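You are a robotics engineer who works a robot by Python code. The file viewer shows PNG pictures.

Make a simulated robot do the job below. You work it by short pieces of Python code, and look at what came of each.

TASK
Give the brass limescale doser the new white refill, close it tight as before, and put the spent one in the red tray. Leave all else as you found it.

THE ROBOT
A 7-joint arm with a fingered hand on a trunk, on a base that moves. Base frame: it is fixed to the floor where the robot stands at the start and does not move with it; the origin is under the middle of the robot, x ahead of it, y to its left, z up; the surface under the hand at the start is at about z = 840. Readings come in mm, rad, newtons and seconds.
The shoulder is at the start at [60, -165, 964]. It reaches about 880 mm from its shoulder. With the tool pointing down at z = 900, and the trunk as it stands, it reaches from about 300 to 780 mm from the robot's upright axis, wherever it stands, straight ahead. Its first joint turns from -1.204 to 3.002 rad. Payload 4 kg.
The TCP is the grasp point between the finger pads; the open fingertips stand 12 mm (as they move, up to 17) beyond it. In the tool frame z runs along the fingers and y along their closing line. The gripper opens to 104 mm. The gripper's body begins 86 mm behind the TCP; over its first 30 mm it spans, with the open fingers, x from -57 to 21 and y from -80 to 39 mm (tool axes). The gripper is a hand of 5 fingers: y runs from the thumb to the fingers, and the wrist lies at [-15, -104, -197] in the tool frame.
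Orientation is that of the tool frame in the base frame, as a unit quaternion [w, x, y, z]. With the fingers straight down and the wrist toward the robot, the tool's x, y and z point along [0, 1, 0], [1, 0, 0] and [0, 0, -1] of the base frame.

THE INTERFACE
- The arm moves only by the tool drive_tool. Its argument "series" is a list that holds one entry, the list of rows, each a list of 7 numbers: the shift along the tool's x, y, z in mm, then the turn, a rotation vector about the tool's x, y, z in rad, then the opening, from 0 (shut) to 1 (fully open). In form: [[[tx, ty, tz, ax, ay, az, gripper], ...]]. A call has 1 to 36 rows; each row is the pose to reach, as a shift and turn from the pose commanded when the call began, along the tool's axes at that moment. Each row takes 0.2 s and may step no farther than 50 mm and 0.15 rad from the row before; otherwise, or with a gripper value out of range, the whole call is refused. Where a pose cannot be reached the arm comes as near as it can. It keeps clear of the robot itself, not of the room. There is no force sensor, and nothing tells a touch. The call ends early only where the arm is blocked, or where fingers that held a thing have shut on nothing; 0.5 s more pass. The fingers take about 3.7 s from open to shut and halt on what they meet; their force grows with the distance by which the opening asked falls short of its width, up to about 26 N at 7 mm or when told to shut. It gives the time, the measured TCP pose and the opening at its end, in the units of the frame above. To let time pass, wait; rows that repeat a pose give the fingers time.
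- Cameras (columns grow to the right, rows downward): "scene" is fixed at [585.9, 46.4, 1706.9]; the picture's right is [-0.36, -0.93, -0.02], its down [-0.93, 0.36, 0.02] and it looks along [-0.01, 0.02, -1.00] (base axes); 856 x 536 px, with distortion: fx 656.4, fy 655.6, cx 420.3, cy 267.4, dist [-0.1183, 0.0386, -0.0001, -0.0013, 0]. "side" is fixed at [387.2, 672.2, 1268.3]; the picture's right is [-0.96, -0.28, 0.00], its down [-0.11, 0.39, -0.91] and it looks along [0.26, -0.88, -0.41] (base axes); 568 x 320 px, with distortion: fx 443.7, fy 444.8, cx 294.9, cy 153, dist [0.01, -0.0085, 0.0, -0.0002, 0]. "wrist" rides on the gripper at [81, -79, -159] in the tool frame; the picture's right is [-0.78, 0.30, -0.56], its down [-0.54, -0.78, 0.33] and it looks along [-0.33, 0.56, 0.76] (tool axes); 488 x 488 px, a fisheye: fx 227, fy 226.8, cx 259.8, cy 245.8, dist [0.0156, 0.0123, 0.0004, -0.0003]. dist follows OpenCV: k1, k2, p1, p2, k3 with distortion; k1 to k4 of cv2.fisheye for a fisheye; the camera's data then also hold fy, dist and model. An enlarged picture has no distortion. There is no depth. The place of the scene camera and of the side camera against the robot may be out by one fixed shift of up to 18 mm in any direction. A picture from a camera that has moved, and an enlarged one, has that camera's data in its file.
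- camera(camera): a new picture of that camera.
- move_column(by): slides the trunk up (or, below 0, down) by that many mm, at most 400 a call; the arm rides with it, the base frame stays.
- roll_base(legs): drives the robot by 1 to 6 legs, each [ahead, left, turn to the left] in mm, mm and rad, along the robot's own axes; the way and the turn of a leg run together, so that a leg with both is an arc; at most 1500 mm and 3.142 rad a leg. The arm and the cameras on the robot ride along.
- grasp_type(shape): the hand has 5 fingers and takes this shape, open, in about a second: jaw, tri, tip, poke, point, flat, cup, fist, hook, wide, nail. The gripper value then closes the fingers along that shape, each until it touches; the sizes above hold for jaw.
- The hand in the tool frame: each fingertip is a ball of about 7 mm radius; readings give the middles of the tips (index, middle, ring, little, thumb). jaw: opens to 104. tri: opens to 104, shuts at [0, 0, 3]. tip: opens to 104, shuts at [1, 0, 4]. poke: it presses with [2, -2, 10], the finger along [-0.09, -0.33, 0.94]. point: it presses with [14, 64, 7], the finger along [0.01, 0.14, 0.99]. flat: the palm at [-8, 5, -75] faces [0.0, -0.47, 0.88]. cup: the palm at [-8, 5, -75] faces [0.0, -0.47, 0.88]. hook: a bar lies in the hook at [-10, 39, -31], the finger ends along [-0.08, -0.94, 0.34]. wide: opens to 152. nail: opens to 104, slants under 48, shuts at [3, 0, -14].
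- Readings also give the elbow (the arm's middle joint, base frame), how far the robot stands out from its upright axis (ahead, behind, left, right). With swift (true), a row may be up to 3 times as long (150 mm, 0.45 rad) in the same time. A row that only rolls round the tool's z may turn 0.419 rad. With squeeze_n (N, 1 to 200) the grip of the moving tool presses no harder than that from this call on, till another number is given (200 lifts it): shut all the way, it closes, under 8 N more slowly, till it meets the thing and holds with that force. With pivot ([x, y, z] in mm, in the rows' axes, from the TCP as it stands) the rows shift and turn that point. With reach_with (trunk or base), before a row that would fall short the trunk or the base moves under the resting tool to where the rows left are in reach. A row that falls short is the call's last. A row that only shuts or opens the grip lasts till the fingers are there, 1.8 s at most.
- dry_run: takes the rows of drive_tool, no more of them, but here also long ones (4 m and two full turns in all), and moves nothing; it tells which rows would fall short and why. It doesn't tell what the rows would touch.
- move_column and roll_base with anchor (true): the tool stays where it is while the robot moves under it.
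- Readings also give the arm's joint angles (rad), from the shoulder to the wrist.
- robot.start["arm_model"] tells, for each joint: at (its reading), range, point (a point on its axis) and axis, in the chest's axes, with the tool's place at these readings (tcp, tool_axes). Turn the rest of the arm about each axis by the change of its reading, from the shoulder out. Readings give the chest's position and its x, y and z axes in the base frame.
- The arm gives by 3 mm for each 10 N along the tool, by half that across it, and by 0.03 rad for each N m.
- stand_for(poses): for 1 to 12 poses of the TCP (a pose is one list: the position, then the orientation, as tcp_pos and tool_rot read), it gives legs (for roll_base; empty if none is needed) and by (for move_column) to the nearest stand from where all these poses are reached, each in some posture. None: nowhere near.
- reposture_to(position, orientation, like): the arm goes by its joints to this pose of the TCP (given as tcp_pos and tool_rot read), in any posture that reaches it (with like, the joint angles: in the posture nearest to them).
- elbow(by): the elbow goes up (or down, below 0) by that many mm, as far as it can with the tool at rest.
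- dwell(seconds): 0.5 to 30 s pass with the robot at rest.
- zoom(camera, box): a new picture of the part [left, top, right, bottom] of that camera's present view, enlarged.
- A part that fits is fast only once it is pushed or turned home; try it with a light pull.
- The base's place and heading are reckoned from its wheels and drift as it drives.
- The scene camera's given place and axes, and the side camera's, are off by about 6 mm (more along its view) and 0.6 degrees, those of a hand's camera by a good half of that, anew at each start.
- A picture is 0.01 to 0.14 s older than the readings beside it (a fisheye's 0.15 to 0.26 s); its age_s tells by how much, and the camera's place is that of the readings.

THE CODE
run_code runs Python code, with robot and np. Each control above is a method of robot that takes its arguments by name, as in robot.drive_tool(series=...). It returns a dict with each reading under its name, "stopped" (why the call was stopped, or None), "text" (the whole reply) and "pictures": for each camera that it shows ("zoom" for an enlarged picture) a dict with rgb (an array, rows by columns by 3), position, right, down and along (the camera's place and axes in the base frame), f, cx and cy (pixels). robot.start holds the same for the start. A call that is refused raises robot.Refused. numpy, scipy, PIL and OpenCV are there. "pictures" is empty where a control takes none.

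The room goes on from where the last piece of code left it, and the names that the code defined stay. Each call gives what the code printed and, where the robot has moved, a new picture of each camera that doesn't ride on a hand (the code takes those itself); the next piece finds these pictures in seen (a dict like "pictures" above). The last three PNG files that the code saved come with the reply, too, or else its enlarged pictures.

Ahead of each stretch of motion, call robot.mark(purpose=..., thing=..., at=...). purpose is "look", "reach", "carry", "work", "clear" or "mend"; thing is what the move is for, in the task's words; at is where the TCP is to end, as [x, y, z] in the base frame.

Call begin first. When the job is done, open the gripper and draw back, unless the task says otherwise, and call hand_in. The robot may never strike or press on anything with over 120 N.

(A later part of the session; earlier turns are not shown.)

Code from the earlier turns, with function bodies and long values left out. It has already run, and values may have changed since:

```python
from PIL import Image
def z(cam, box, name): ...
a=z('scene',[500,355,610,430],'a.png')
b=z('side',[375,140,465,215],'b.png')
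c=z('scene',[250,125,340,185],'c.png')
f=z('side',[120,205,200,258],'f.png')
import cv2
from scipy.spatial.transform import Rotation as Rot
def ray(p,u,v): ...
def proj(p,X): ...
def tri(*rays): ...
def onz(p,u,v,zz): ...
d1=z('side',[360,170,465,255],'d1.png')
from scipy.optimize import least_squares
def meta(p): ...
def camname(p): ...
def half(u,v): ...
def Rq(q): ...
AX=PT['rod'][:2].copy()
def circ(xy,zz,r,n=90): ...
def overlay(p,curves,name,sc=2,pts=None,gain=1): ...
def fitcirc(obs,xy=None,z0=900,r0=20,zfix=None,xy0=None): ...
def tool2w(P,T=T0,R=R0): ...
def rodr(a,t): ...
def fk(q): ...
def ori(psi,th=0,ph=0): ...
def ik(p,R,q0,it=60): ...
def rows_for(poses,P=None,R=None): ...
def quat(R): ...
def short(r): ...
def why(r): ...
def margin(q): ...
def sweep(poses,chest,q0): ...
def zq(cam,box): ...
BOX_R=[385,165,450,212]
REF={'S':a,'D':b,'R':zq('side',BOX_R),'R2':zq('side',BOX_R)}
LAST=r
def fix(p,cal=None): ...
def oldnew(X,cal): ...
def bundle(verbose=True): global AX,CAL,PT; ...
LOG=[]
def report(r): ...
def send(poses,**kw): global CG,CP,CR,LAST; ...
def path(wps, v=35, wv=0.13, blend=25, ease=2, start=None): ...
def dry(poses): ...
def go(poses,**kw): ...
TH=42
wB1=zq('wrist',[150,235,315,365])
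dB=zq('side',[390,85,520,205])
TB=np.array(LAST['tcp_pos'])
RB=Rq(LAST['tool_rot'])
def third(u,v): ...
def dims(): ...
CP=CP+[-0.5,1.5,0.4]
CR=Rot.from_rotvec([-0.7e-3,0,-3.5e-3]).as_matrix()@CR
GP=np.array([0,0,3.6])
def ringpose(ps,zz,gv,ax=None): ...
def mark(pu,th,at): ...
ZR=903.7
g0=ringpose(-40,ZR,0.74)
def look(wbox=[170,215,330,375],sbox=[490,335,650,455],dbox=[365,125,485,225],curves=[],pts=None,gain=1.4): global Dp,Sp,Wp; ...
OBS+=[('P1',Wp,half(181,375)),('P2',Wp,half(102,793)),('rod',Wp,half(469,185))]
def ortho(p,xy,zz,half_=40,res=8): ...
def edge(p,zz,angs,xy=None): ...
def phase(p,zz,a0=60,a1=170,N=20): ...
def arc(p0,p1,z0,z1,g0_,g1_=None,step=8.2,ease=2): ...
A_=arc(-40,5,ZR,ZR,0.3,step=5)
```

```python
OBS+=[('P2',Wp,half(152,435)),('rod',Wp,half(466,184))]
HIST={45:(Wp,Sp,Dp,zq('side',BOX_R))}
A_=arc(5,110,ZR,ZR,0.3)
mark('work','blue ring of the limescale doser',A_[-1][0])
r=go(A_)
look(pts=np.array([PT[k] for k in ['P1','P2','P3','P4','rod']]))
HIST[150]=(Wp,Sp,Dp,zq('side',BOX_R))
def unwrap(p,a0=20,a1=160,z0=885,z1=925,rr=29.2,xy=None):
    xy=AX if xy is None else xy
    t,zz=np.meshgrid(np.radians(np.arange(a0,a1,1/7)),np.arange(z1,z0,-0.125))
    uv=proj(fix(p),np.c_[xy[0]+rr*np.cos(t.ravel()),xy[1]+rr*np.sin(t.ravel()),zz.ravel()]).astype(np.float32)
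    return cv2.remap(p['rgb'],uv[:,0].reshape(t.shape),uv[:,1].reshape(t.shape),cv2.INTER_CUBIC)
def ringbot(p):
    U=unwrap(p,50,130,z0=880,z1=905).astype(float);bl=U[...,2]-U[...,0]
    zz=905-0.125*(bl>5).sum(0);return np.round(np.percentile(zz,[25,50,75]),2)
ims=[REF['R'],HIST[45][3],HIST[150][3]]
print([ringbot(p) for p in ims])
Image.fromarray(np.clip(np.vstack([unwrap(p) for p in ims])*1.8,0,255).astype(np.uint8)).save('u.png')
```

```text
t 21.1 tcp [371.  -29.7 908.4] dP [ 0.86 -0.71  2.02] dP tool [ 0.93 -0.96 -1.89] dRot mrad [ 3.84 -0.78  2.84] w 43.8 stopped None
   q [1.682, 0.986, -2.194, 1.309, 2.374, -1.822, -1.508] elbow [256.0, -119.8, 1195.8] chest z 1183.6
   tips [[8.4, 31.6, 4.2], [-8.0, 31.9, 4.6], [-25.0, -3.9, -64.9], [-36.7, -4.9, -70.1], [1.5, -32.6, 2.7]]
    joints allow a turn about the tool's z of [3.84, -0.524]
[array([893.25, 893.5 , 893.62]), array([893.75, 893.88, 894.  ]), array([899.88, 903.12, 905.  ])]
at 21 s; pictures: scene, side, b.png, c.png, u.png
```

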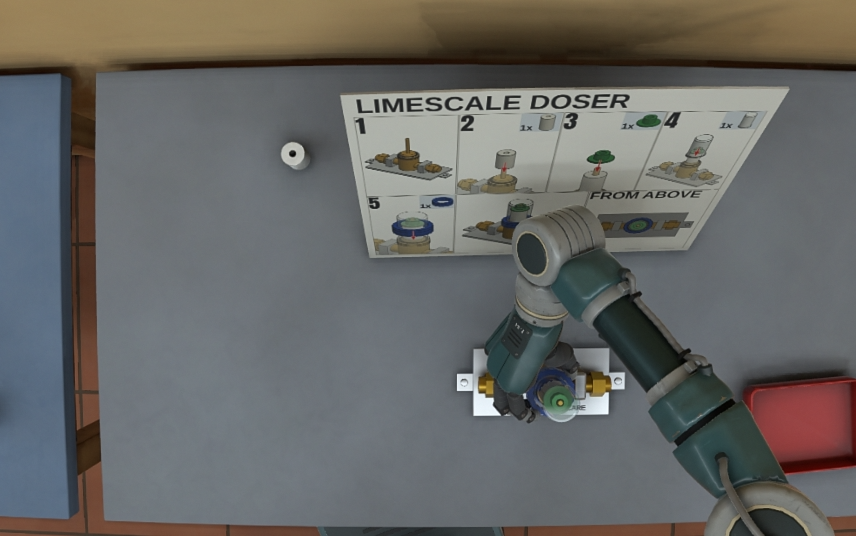

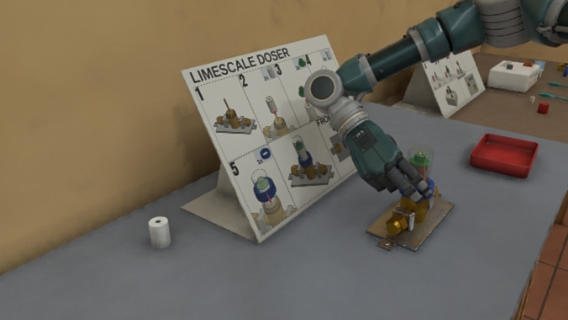

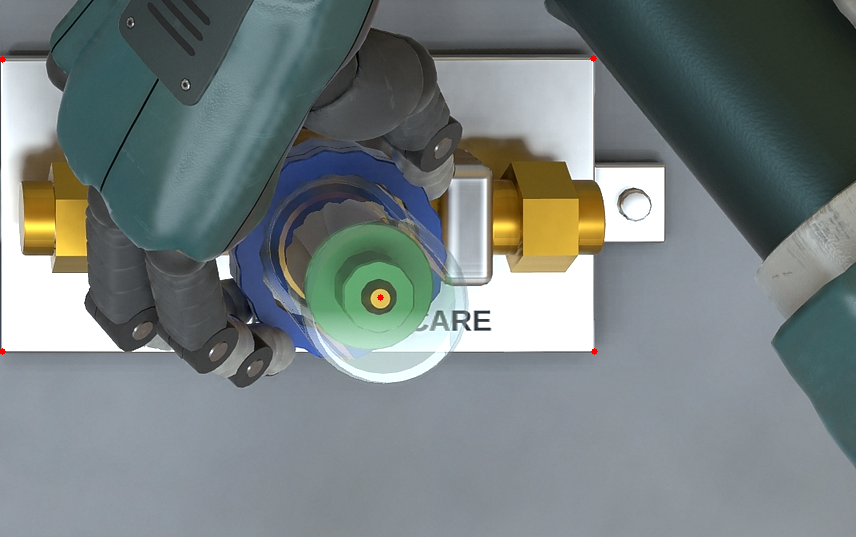

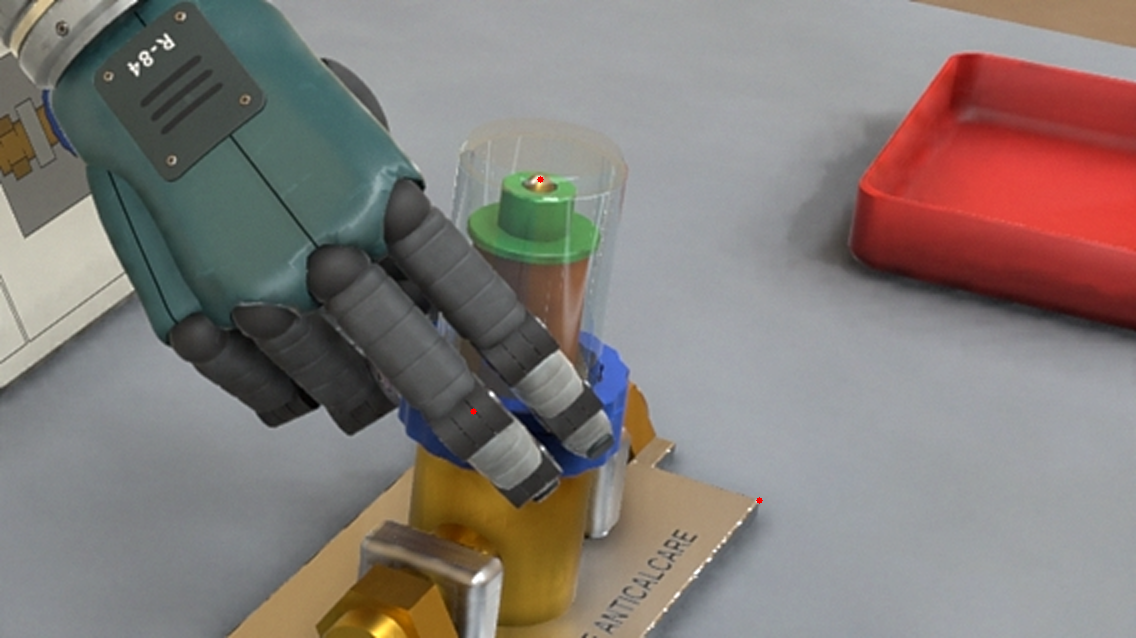

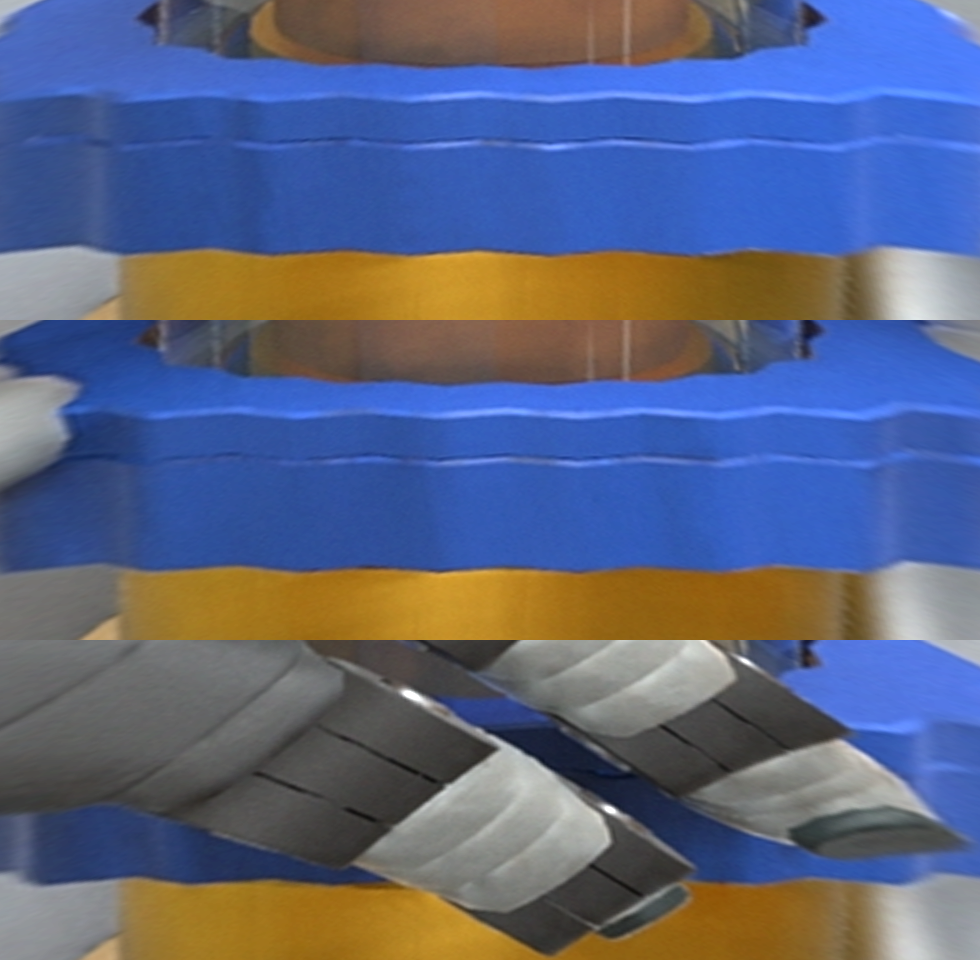

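```python
def ringstate(p,a0=45,a1=135):
    U=unwrap(p,a0,a1,z0=880,z1=908).astype(float);bl=U[...,2]-U[...,0]
    zs=[];an=[]
    for j in range(bl.shape[1]):
        col=bl[:,j];idx=np.where((col[:-1]>0)&(col[1:]<=0))[0]
        for i in idx[::-1]:
            if 12<i<len(col)-14 and col[i-10]>20 and col[i+12]<-20:
                zs.append(908-0.125*(i+col[i]/(col[i]-col[i+1])));an.append(a0+j/7);break
    if len(zs)<60: return None
    t=np.radians(an);A=np.c_[np.ones_like(t),np.cos(18*t),np.sin(18*t)]
    x=np.linalg.lstsq(A,zs,rcond=None)[0]
    return dict(z=round(x[0],2),phase=round(np.degrees(np.arctan2(x[2],x[1]))/18%20,2),amp=round(np.hypot(x[1],x[2]),2),n=len(zs))
print([ringstate(p) for p in [REF['R'],REF['R2'],HIST[45][3],HIST[150][3]]])
OPEN=0.70
B_=arc(110,-50,ZR,ZR-0.3,OPEN)
mark('reach','blue ring of the limescale doser',B_[-1][0])
r=go([(CP,CR,OPEN)]+B_)
print('after 150',ringstate(zq('side',BOX_R)))
A_=arc(-50,110,ZR-0.3,ZR-0.3+1.33+1.2,0.3)
mark('work','blue ring of the limescale doser',A_[-1][0])
r=go([(CP,CR,0.3)]+A_);ZC=ZR-0.3+1.33+1.2
look(pts=np.array([PT[k] for k in ['P1','P2','P3','P4','rod']]))
HIST[310]=(Wp,Sp,Dp,zq('side',BOX_R));print('after 310',ringstate(HIST[310][3]))
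```

```text
[{'z': np.float64(893.47), 'phase': np.float64(8.77), 'amp': np.float64(0.28), 'n': 630}, {'z': np.float64(893.47), 'phase': np.float64(8.76), 'amp': np.float64(0.28), 'n': 630}, {'z': np.float64(893.9), 'phase': np.float64(12.51), 'amp': np.float64(0.27), 'n': 630}, {'z': np.float64(894.89), 'phase': np.float64(17.5), 'amp': np.float64(0.3), 'n': 296}]
t 27.0 tcp [365.9 -31.2 906.8] dP [-0.13  0.17  0.72] dP tool [ 0.49 -0.21 -0.53] dRot mrad [ 2.46 -3.77 -0.61] w 73.3 stopped None
   q [0.464, 1.943, -1.349, 2.419, 2.723, 0.661, -0.059] elbow [12.2, -167.2, 1279.0] chest z 1184.1
   tips [[9.3, 44.3, 4.0], [-7.3, 44.0, 4.0], [-25.4, -7.1, -55.3], [-36.5, -8.3, -62.2], [0.1, -43.7, 3.9]]
    joints allow a turn about the tool's z of [0.175, -5.934]
after 150 {'z': np.float64(894.75), 'phase': np.float64(17.44), 'amp': np.float64(0.26), 'n': 630}
t 32.9 tcp [370.9 -28.7 909.4] dP [0.76 0.29 0.79] dP tool [-0.08  0.01 -1.14] dRot mrad [ 1.14 -1.99 -4.84] w 44.0 stopped None
   q [1.637, 1.016, -2.096, 1.321, 2.335, -1.847, -1.468] elbow [251.5, -128.6, 1183.6] chest z 1181.2
   tips [[8.4, 30.6, 3.7], [-8.9, 30.9, 3.8], [-24.9, -5.3, -64.1], [-37.4, -4.8, -71.0], [0.0, -34.3, 3.5]]
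    joints allow a turn about the tool's z of [3.84, -0.524]
after 310 {'z': np.float64(896.11), 'phase': np.float64(13.81), 'amp': np.float64(0.3), 'n': 193}
at 33 s; pictures: scene, side, a.png, b.png, c.png
```

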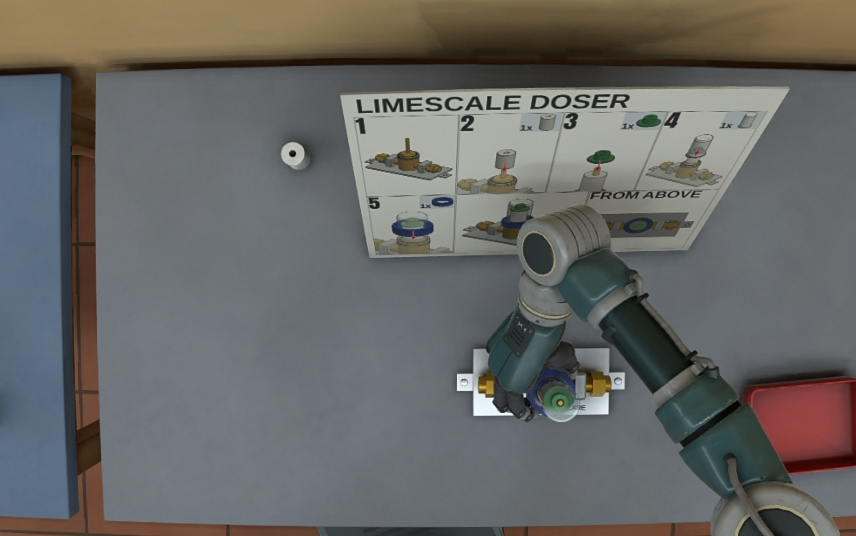

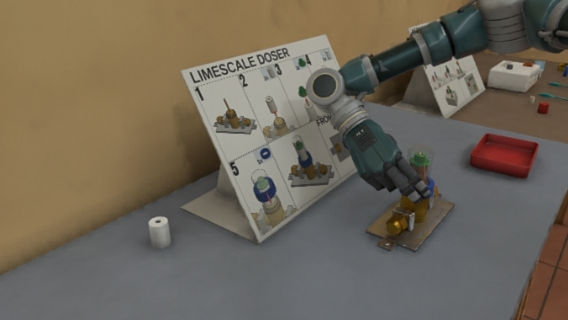

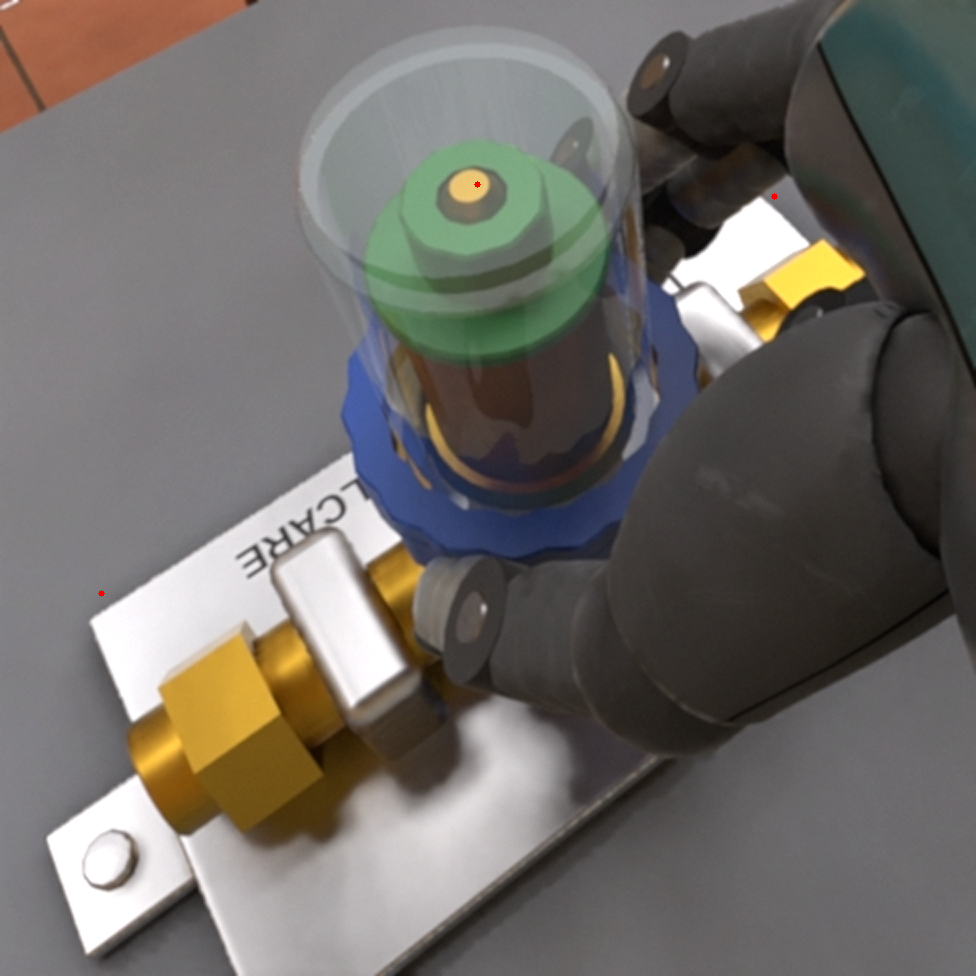

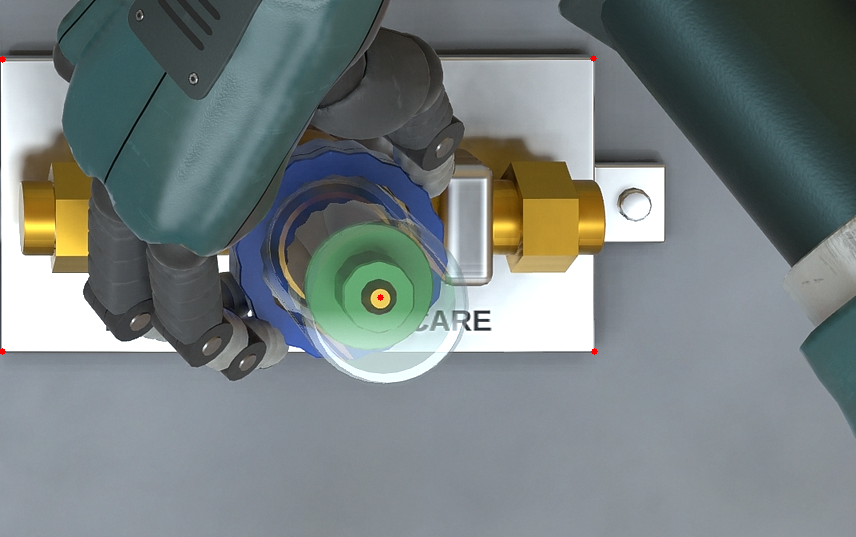

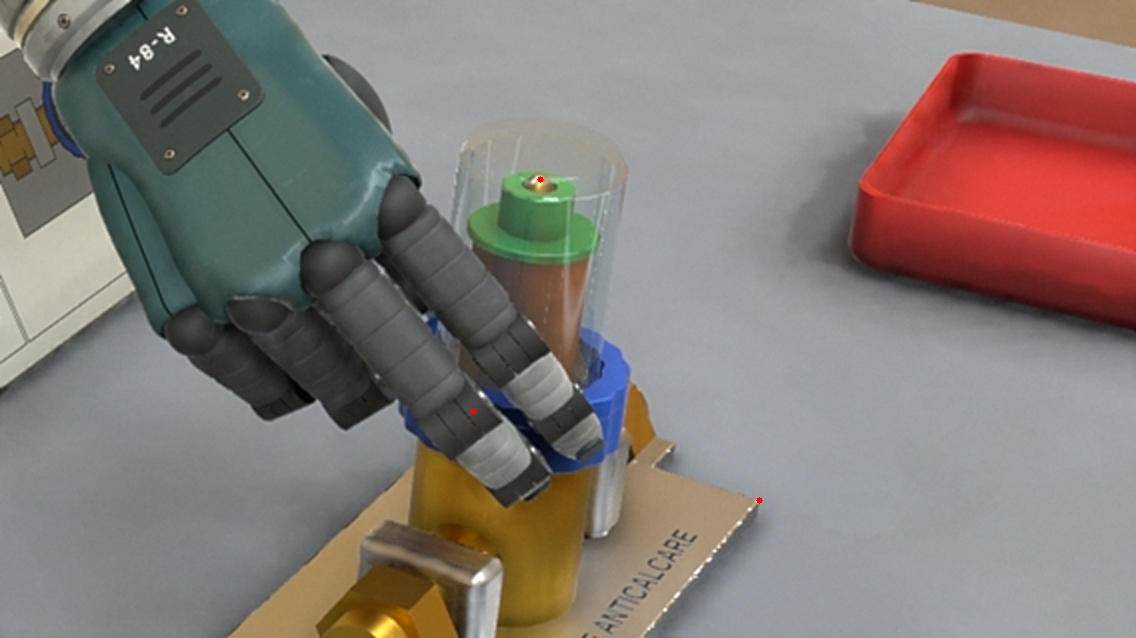

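```python
r=robot.camera(camera='wrist');print(r['text']);print(LAST['text'])
P5=np.array([PT[k] for k in ['P1','P2','P3','P4','rod']])
overlay(HIST[150][0],[],'a.png',2,pts=P5)
p=zq('wrist',[170,215,330,375]);overlay(p,[],'b.png',2,pts=P5)
np.set_printoptions(precision=4)
for x in (HIST[150][0],HIST[310][0],p): print(meta(x))
np.set_printoptions(precision=2)
```

```text
taken
time_s: 32.9
tcp_pos: [370.9, -28.7, 909.4]
tool_rot: [-0.352, -0.16, 0.92, -0.061]
width: 44.0
shape: tri
fingertips: [[8.4, 30.6, 3.7], [-8.9, 30.9, 3.8], [-24.9, -5.3, -64.1], [-37.4, -4.8, -71.0], [0.0, -34.3, 3.5]]
joint angles: [1.637, 1.016, -2.096, 1.321, 2.335, -1.847, -1.468]
elbow: [251.5, -128.6, 1183.6]
joints allow a turn about the tool's z of: [3.84, -0.524]
trunk travel left (down, up): [-678.0, 232.0]
robot x, y, heading: [5.0, 320.2, -0.012]
stands out: [597.0, 240.0, 240.0, 521.0]
chest position: [4.9, 314.9, 1181.2]
chest axes: [[0.9999, -0.012, -0.0033], [0.012, 0.9999, 0.0041], [0.0033, -0.0041, 1.0]]
{'position': array([ 439.9,  -87.8, 1079.6]), 'right': array([ 0.7908,  0.6033, -0.1035]), 'down': array([ 0.4306, -0.6684, -0.6065]), 'along': array([-0.4352,  0.435 , -0.7883]), 'f': 591.8, 'cx': 276.5, 'cy': 87.2, 'age_s': 0.201}
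{'position': array([ 440. ,  -88.9, 1081.9]), 'right': array([ 0.7944,  0.5989, -0.1012]), 'down': array([ 0.429 , -0.6711, -0.6046]), 'along': array([-0.43  ,  0.4368, -0.7901]), 'f': 591.8, 'cx': 276.5, 'cy': 87.2, 'age_s': 0.174}
{'position': array([ 440. ,  -88.9, 1081.9]), 'right': array([ 0.7944,  0.5989, -0.1012]), 'down': array([ 0.429 , -0.6711, -0.6046]), 'along': array([-0.43  ,  0.4368, -0.7901]), 'f': 591.8, 'cx': 276.5, 'cy': 87.2, 'age_s': 0.174}
at 33 s; pictures: a.png, b.png
```

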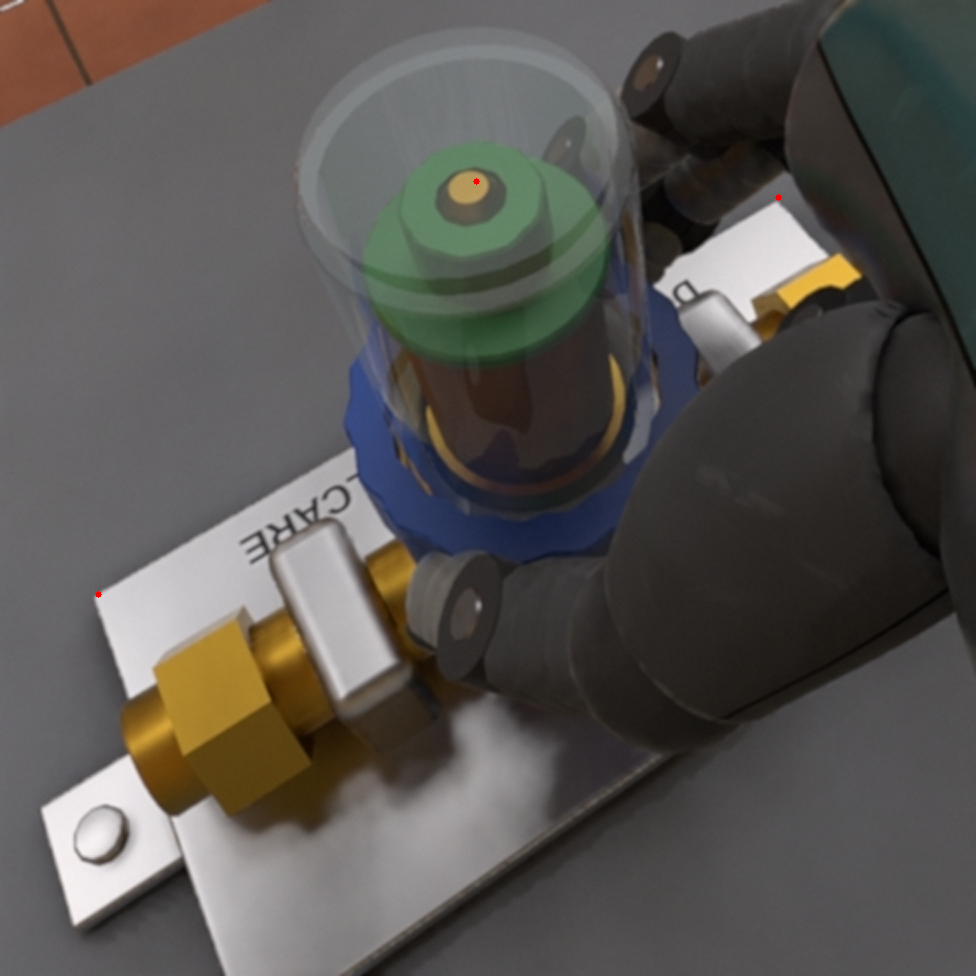

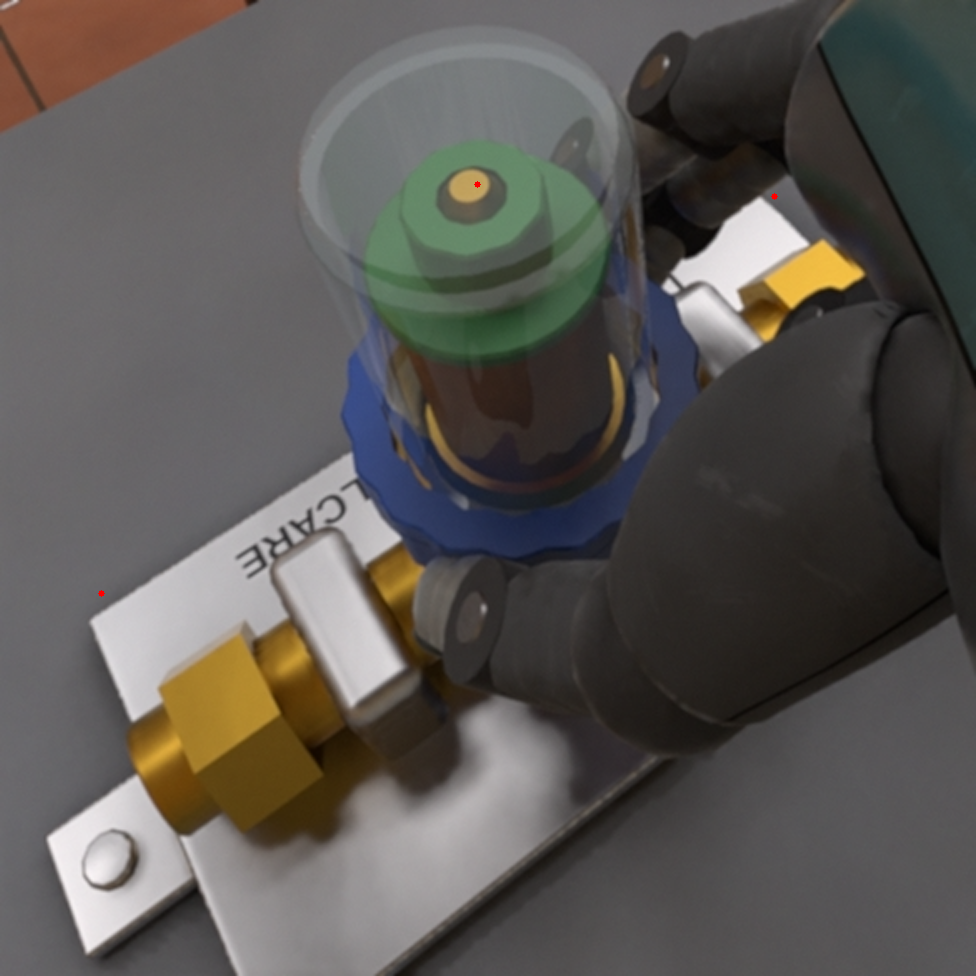

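```python
OBS+=[('P3',HIST[150][0],half(96,597)),('P2',HIST[150][0],half(777,201)),('rod',HIST[150][0],half(468,187))]
def unscrew(zc0,zring,tag):
    zg=zring+8.7
    B_=arc(110,-50,zc0,zg,OPEN)
    mark('reach','blue ring of the limescale doser',B_[-1][0])
    go([(CP,CR,OPEN)]+B_)
    print('before',ringstate(zq('side',BOX_R)))
    A_=arc(-50,110,zg,zg+1.33+1.5,0.3,ease=3)
    mark('work','blue ring of the limescale doser',A_[-1][0])
    go([(CP,CR,0.3)]+A_)
    look(pts=P5)
    HIST[tag]=(Wp,Sp,Dp,zq('side',BOX_R));print('after',tag,ringstate(HIST[tag][3]))
    return zg+1.33+1.5
ZC=unscrew(ZC,896.05,465)
```

```text
t 39.0 tcp [364.2 -32.3 908.4] dP [-1.83 -0.93  0.97] dP tool [-0.83 -0.46 -2.06] dRot mrad [ 3.58 -1.38  0.3 ] w 72.4 stopped None
   q [0.438, 1.953, -1.325, 2.423, 2.719, 0.66, -0.045] elbow [14.8, -166.3, 1283.7] chest z 1183.1
   tips [[8.9, 43.0, 4.0], [-7.6, 44.1, 3.8], [-25.5, -6.7, -55.2], [-36.1, -7.9, -60.9], [0.4, -44.7, 3.3]]
    joints allow a turn about the tool's z of [0.175, -5.934]
before {'z': np.float64(896.05), 'phase': np.float64(16.27), 'amp': np.float64(0.28), 'n': 630}
t 45.2 tcp [369.4 -29.1 910.3] dP [-0.74 -0.11  0.04] dP tool [0.57 0.15 0.45] dRot mrad [-2.    0.08  4.84] w 44.2 stopped None
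   q [1.688, 0.997, -2.176, 1.321, 2.365, -1.833, -1.491] elbow [254.0, -123.6, 1190.1] chest z 1181.5
   tips [[9.2, 31.2, 3.8], [-9.7, 31.3, 3.6], [-25.3, -3.4, -64.5], [-37.7, -6.0, -70.0], [-0.7, -33.1, 2.5]]
    joints allow a turn about the tool's z of [3.84, -0.524]
after 465 {'z': np.float64(897.45), 'phase': np.float64(15.95), 'amp': np.float64(0.29), 'n': 244}
at 45 s; pictures: scene, side, a.png, b.png, c.png
```

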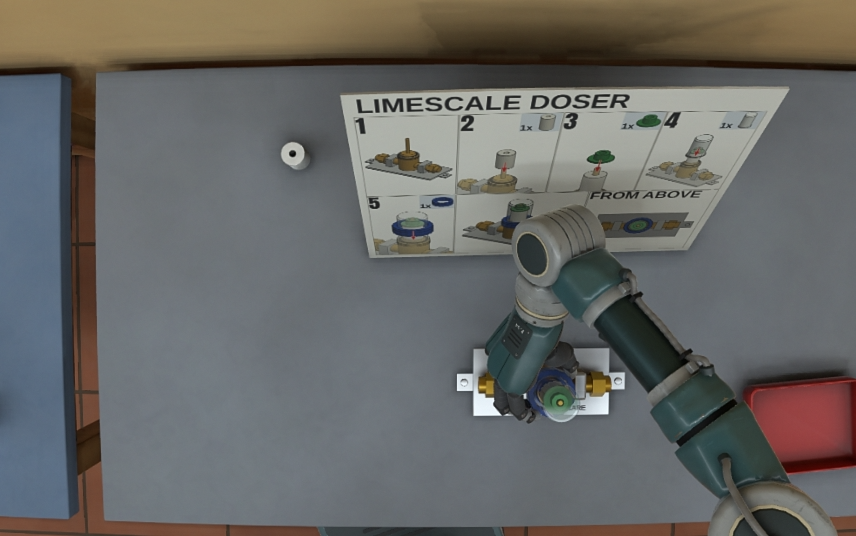

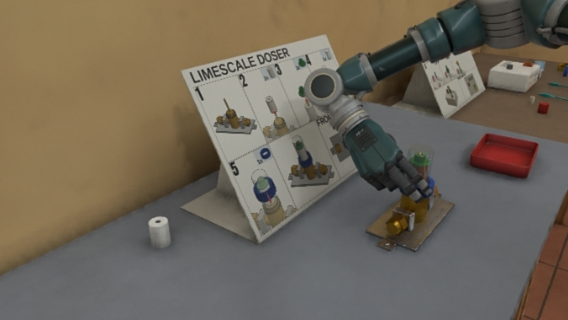

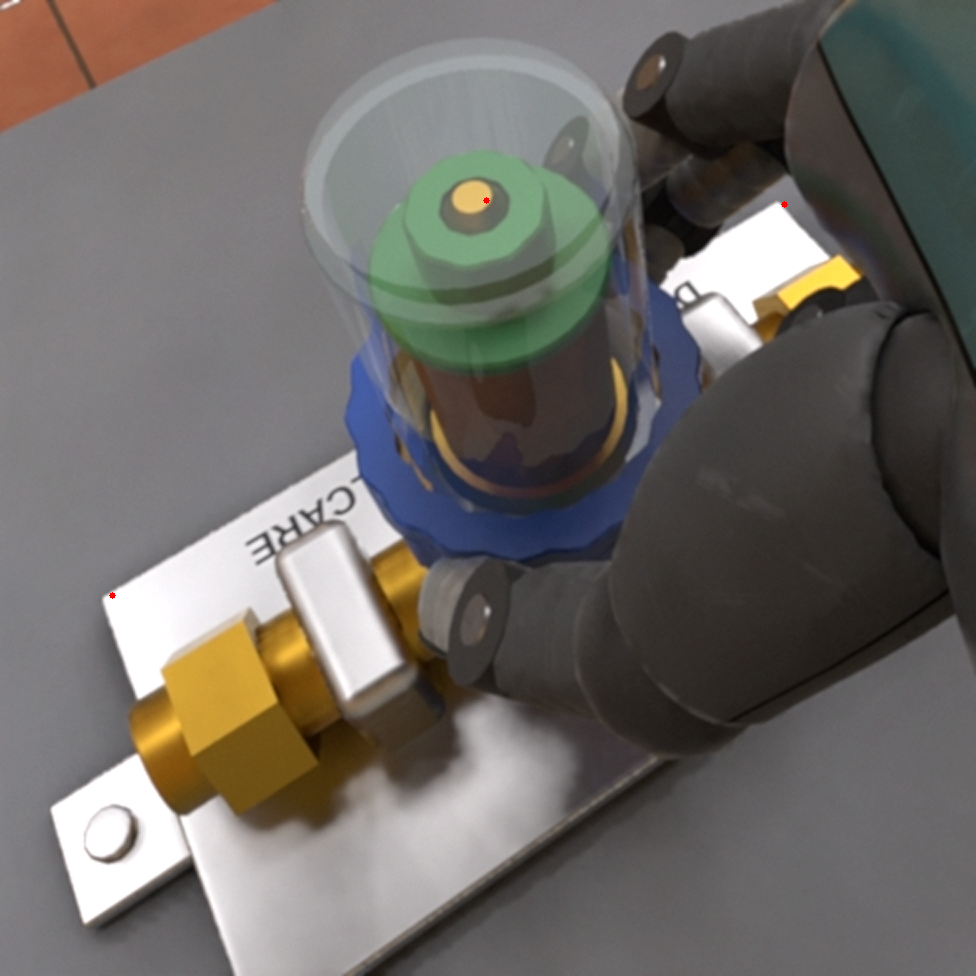

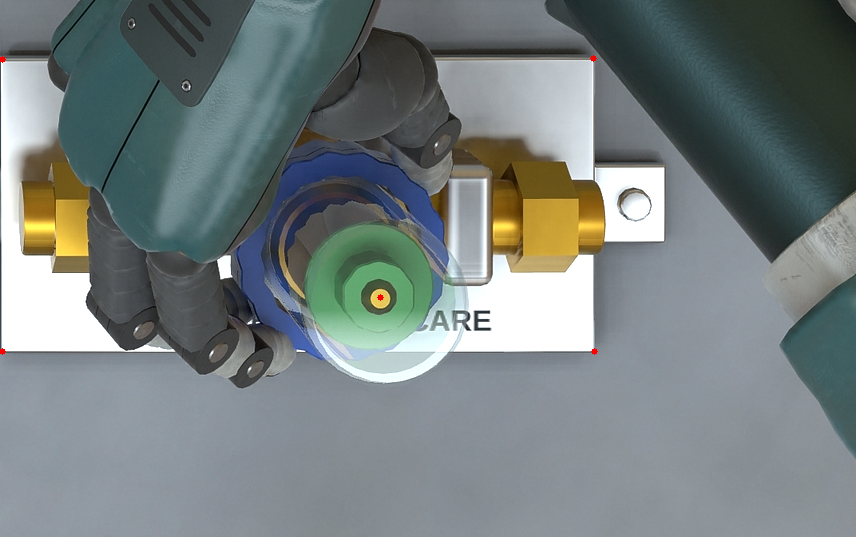

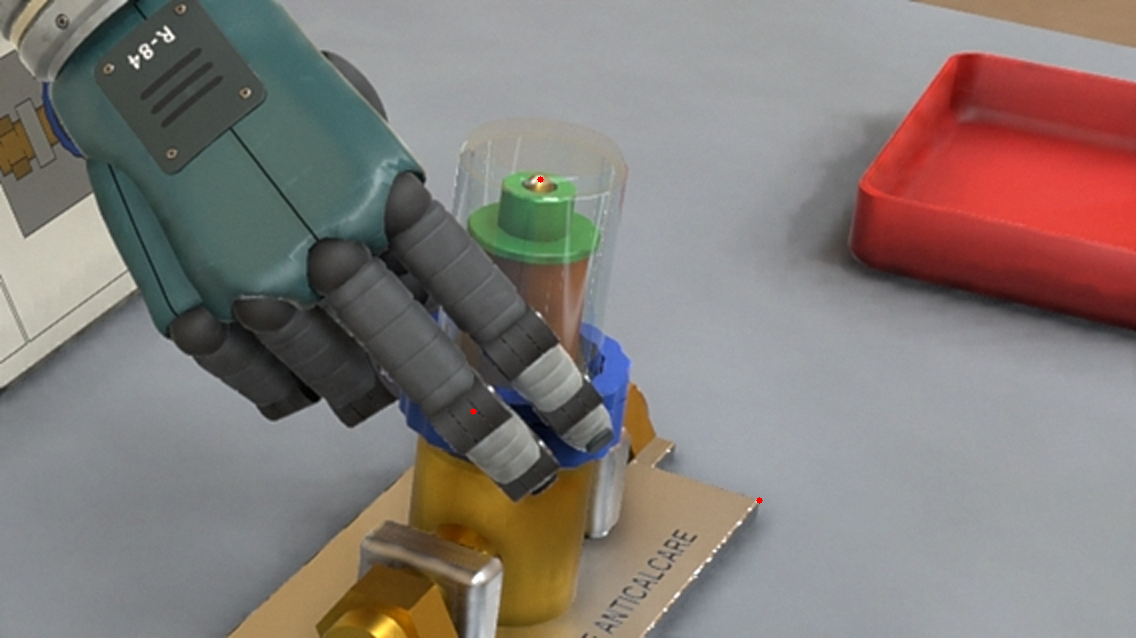

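```python
OBS+=[('P3',Wp,half(103,598)),('P2',Wp,half(779,203)),('rod',Wp,half(473,197))]
ZC=unscrew(ZC,897.4,627)
```

```text
t 51.3 tcp [365.9 -32.3 910.7] dP [-0.13 -0.93  1.92] dP tool [ 0.77  0.63 -1.9 ] dRot mrad [ 5.98 -1.27  5.8 ] w 73.5 stopped None
   q [0.379, 1.979, -1.265, 2.429, 2.71, 0.654, -0.009] elbow [18.8, -164.0, 1291.2] chest z 1178.0
   tips [[8.0, 44.3, 3.8], [-9.7, 44.1, 3.3], [-25.2, -6.1, -56.8], [-36.1, -7.6, -62.4], [0.0, -44.8, 3.6]]
    joints allow a turn about the tool's z of [0.175, -5.934]
before {'z': np.float64(897.34), 'phase': np.float64(16.54), 'amp': np.float64(0.28), 'n': 630}
t 57.4 tcp [370.6 -30.1 911.2] dP [ 0.46 -1.11 -0.41] dP tool [-0.31 -1.2   0.26] dRot mrad [-2.96 -2.71  0.96] w 44.2 stopped None
   q [1.634, 1.019, -2.073, 1.326, 2.325, -1.864, -1.452] elbow [249.0, -125.9, 1181.7] chest z 1178.2
   tips [[9.3, 31.4, 4.0], [-8.5, 32.6, 3.9], [-25.1, -4.4, -65.8], [-36.4, -4.9, -70.1], [-0.3, -33.0, 2.8]]
    joints allow a turn about the tool's z of [3.84, -0.524]
after 627 {'z': np.float64(898.81), 'phase': np.float64(15.09), 'amp': np.float64(0.33), 'n': 207}
at 57 s; pictures: scene, side, a.png, b.png, c.png
```

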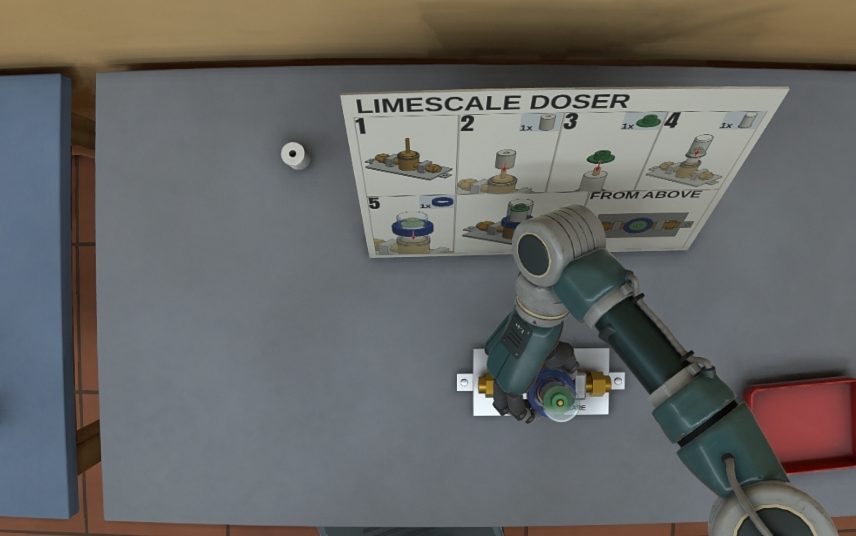

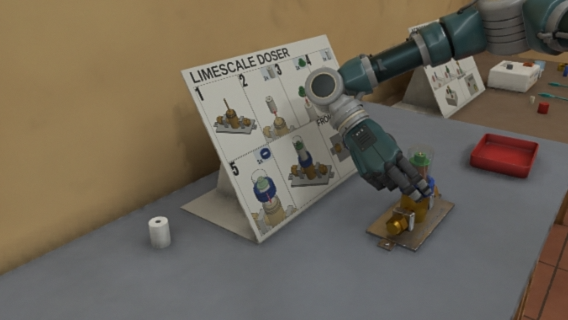

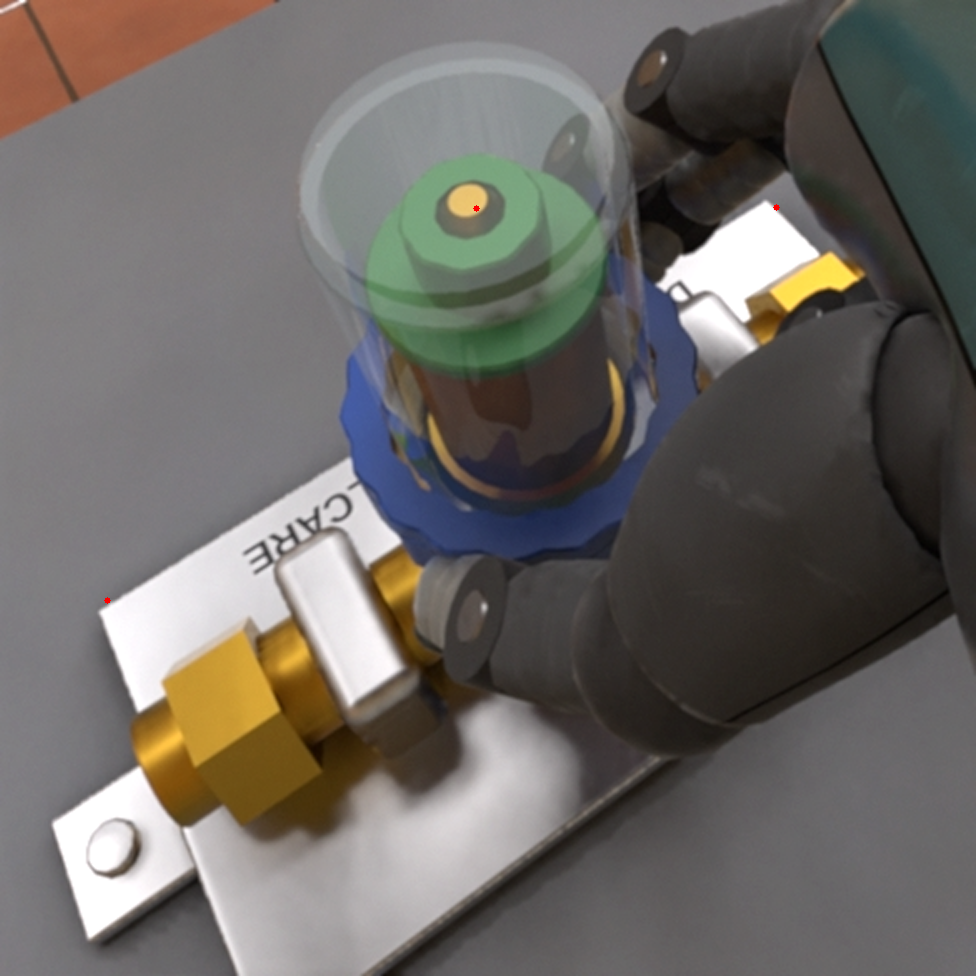

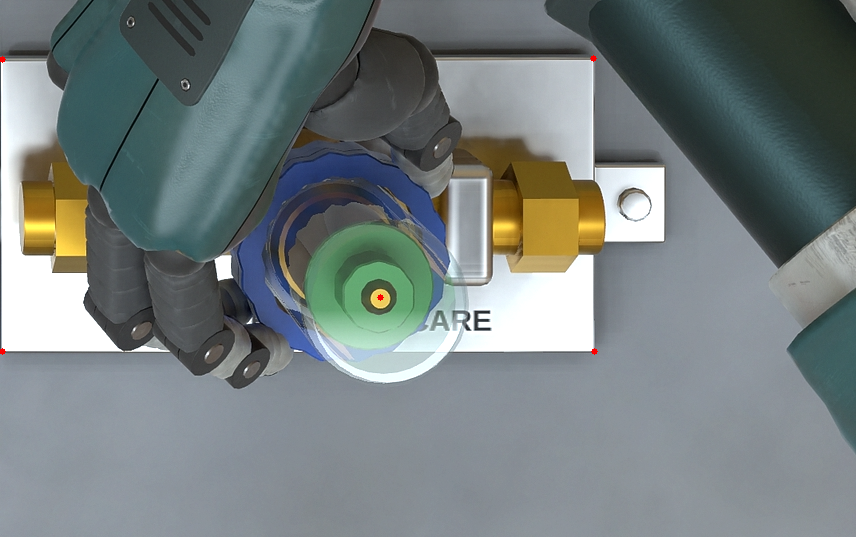

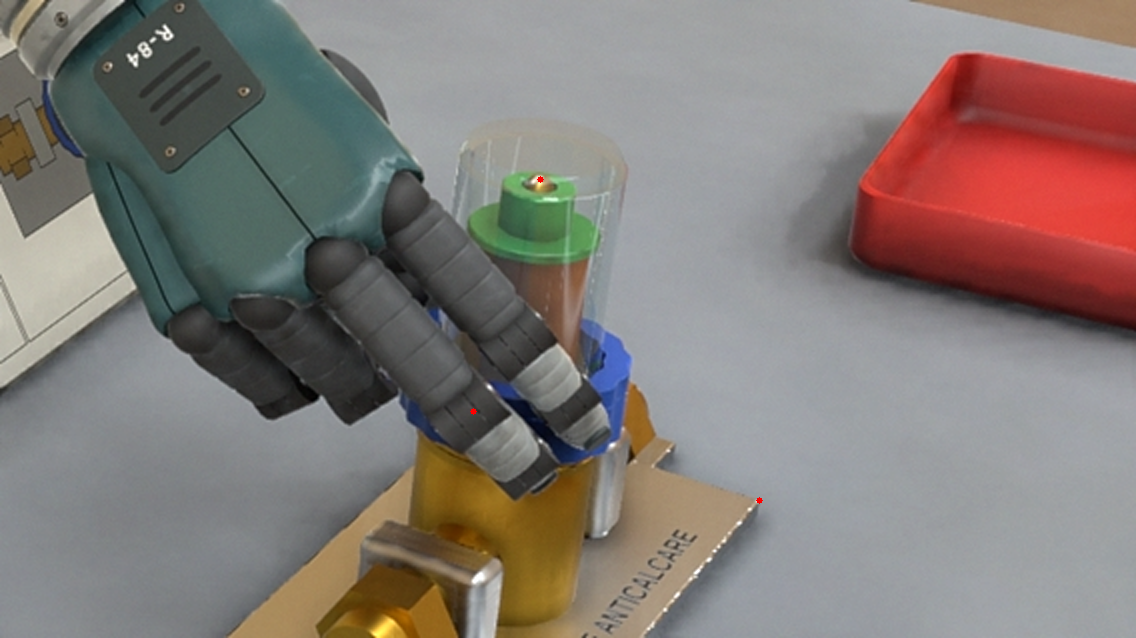

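```python
ZC=unscrew(ZC,898.7,787)
```

```text
t 63.8 tcp [366.7 -31.7 912.1] dP [ 0.67 -0.33  2.02] dP tool [ 1.58  0.69 -1.3 ] dRot mrad [ 5.78 -5.32 -1.3 ] w 73.0 stopped None
   q [0.356, 1.976, -1.251, 2.431, 2.702, 0.67, 0.003] elbow [21.0, -165.4, 1291.9] chest z 1181.1
   tips [[8.8, 44.5, 4.4], [-9.8, 44.0, 4.0], [-24.3, -7.0, -55.8], [-35.6, -7.9, -62.0], [-0.3, -45.2, 2.5]]
    joints allow a turn about the tool's z of [0.175, -5.934]
before {'z': np.float64(898.73), 'phase': np.float64(16.08), 'amp': np.float64(0.27), 'n': 630}
t 69.8 tcp [371.2 -29.7 913.2] dP [ 1.06 -0.71  0.29] dP tool [-0.37 -1.03 -0.73] dRot mrad [-2.86 -0.8  -3.55] w 43.8 stopped None
   q [1.648, 1.018, -2.098, 1.326, 2.335, -1.855, -1.459] elbow [247.4, -127.8, 1186.8] chest z 1180.8
   tips [[9.2, 31.2, 4.0], [-9.3, 31.6, 4.5], [-25.3, -4.7, -64.7], [-36.2, -6.1, -70.4], [-0.8, -33.4, 3.3]]
    joints allow a turn about the tool's z of [3.84, -0.524]
after 787 {'z': np.float64(900.09), 'phase': np.float64(13.34), 'amp': np.float64(0.36), 'n': 207}
at 70 s; pictures: scene, side, a.png, b.png, c.png
```

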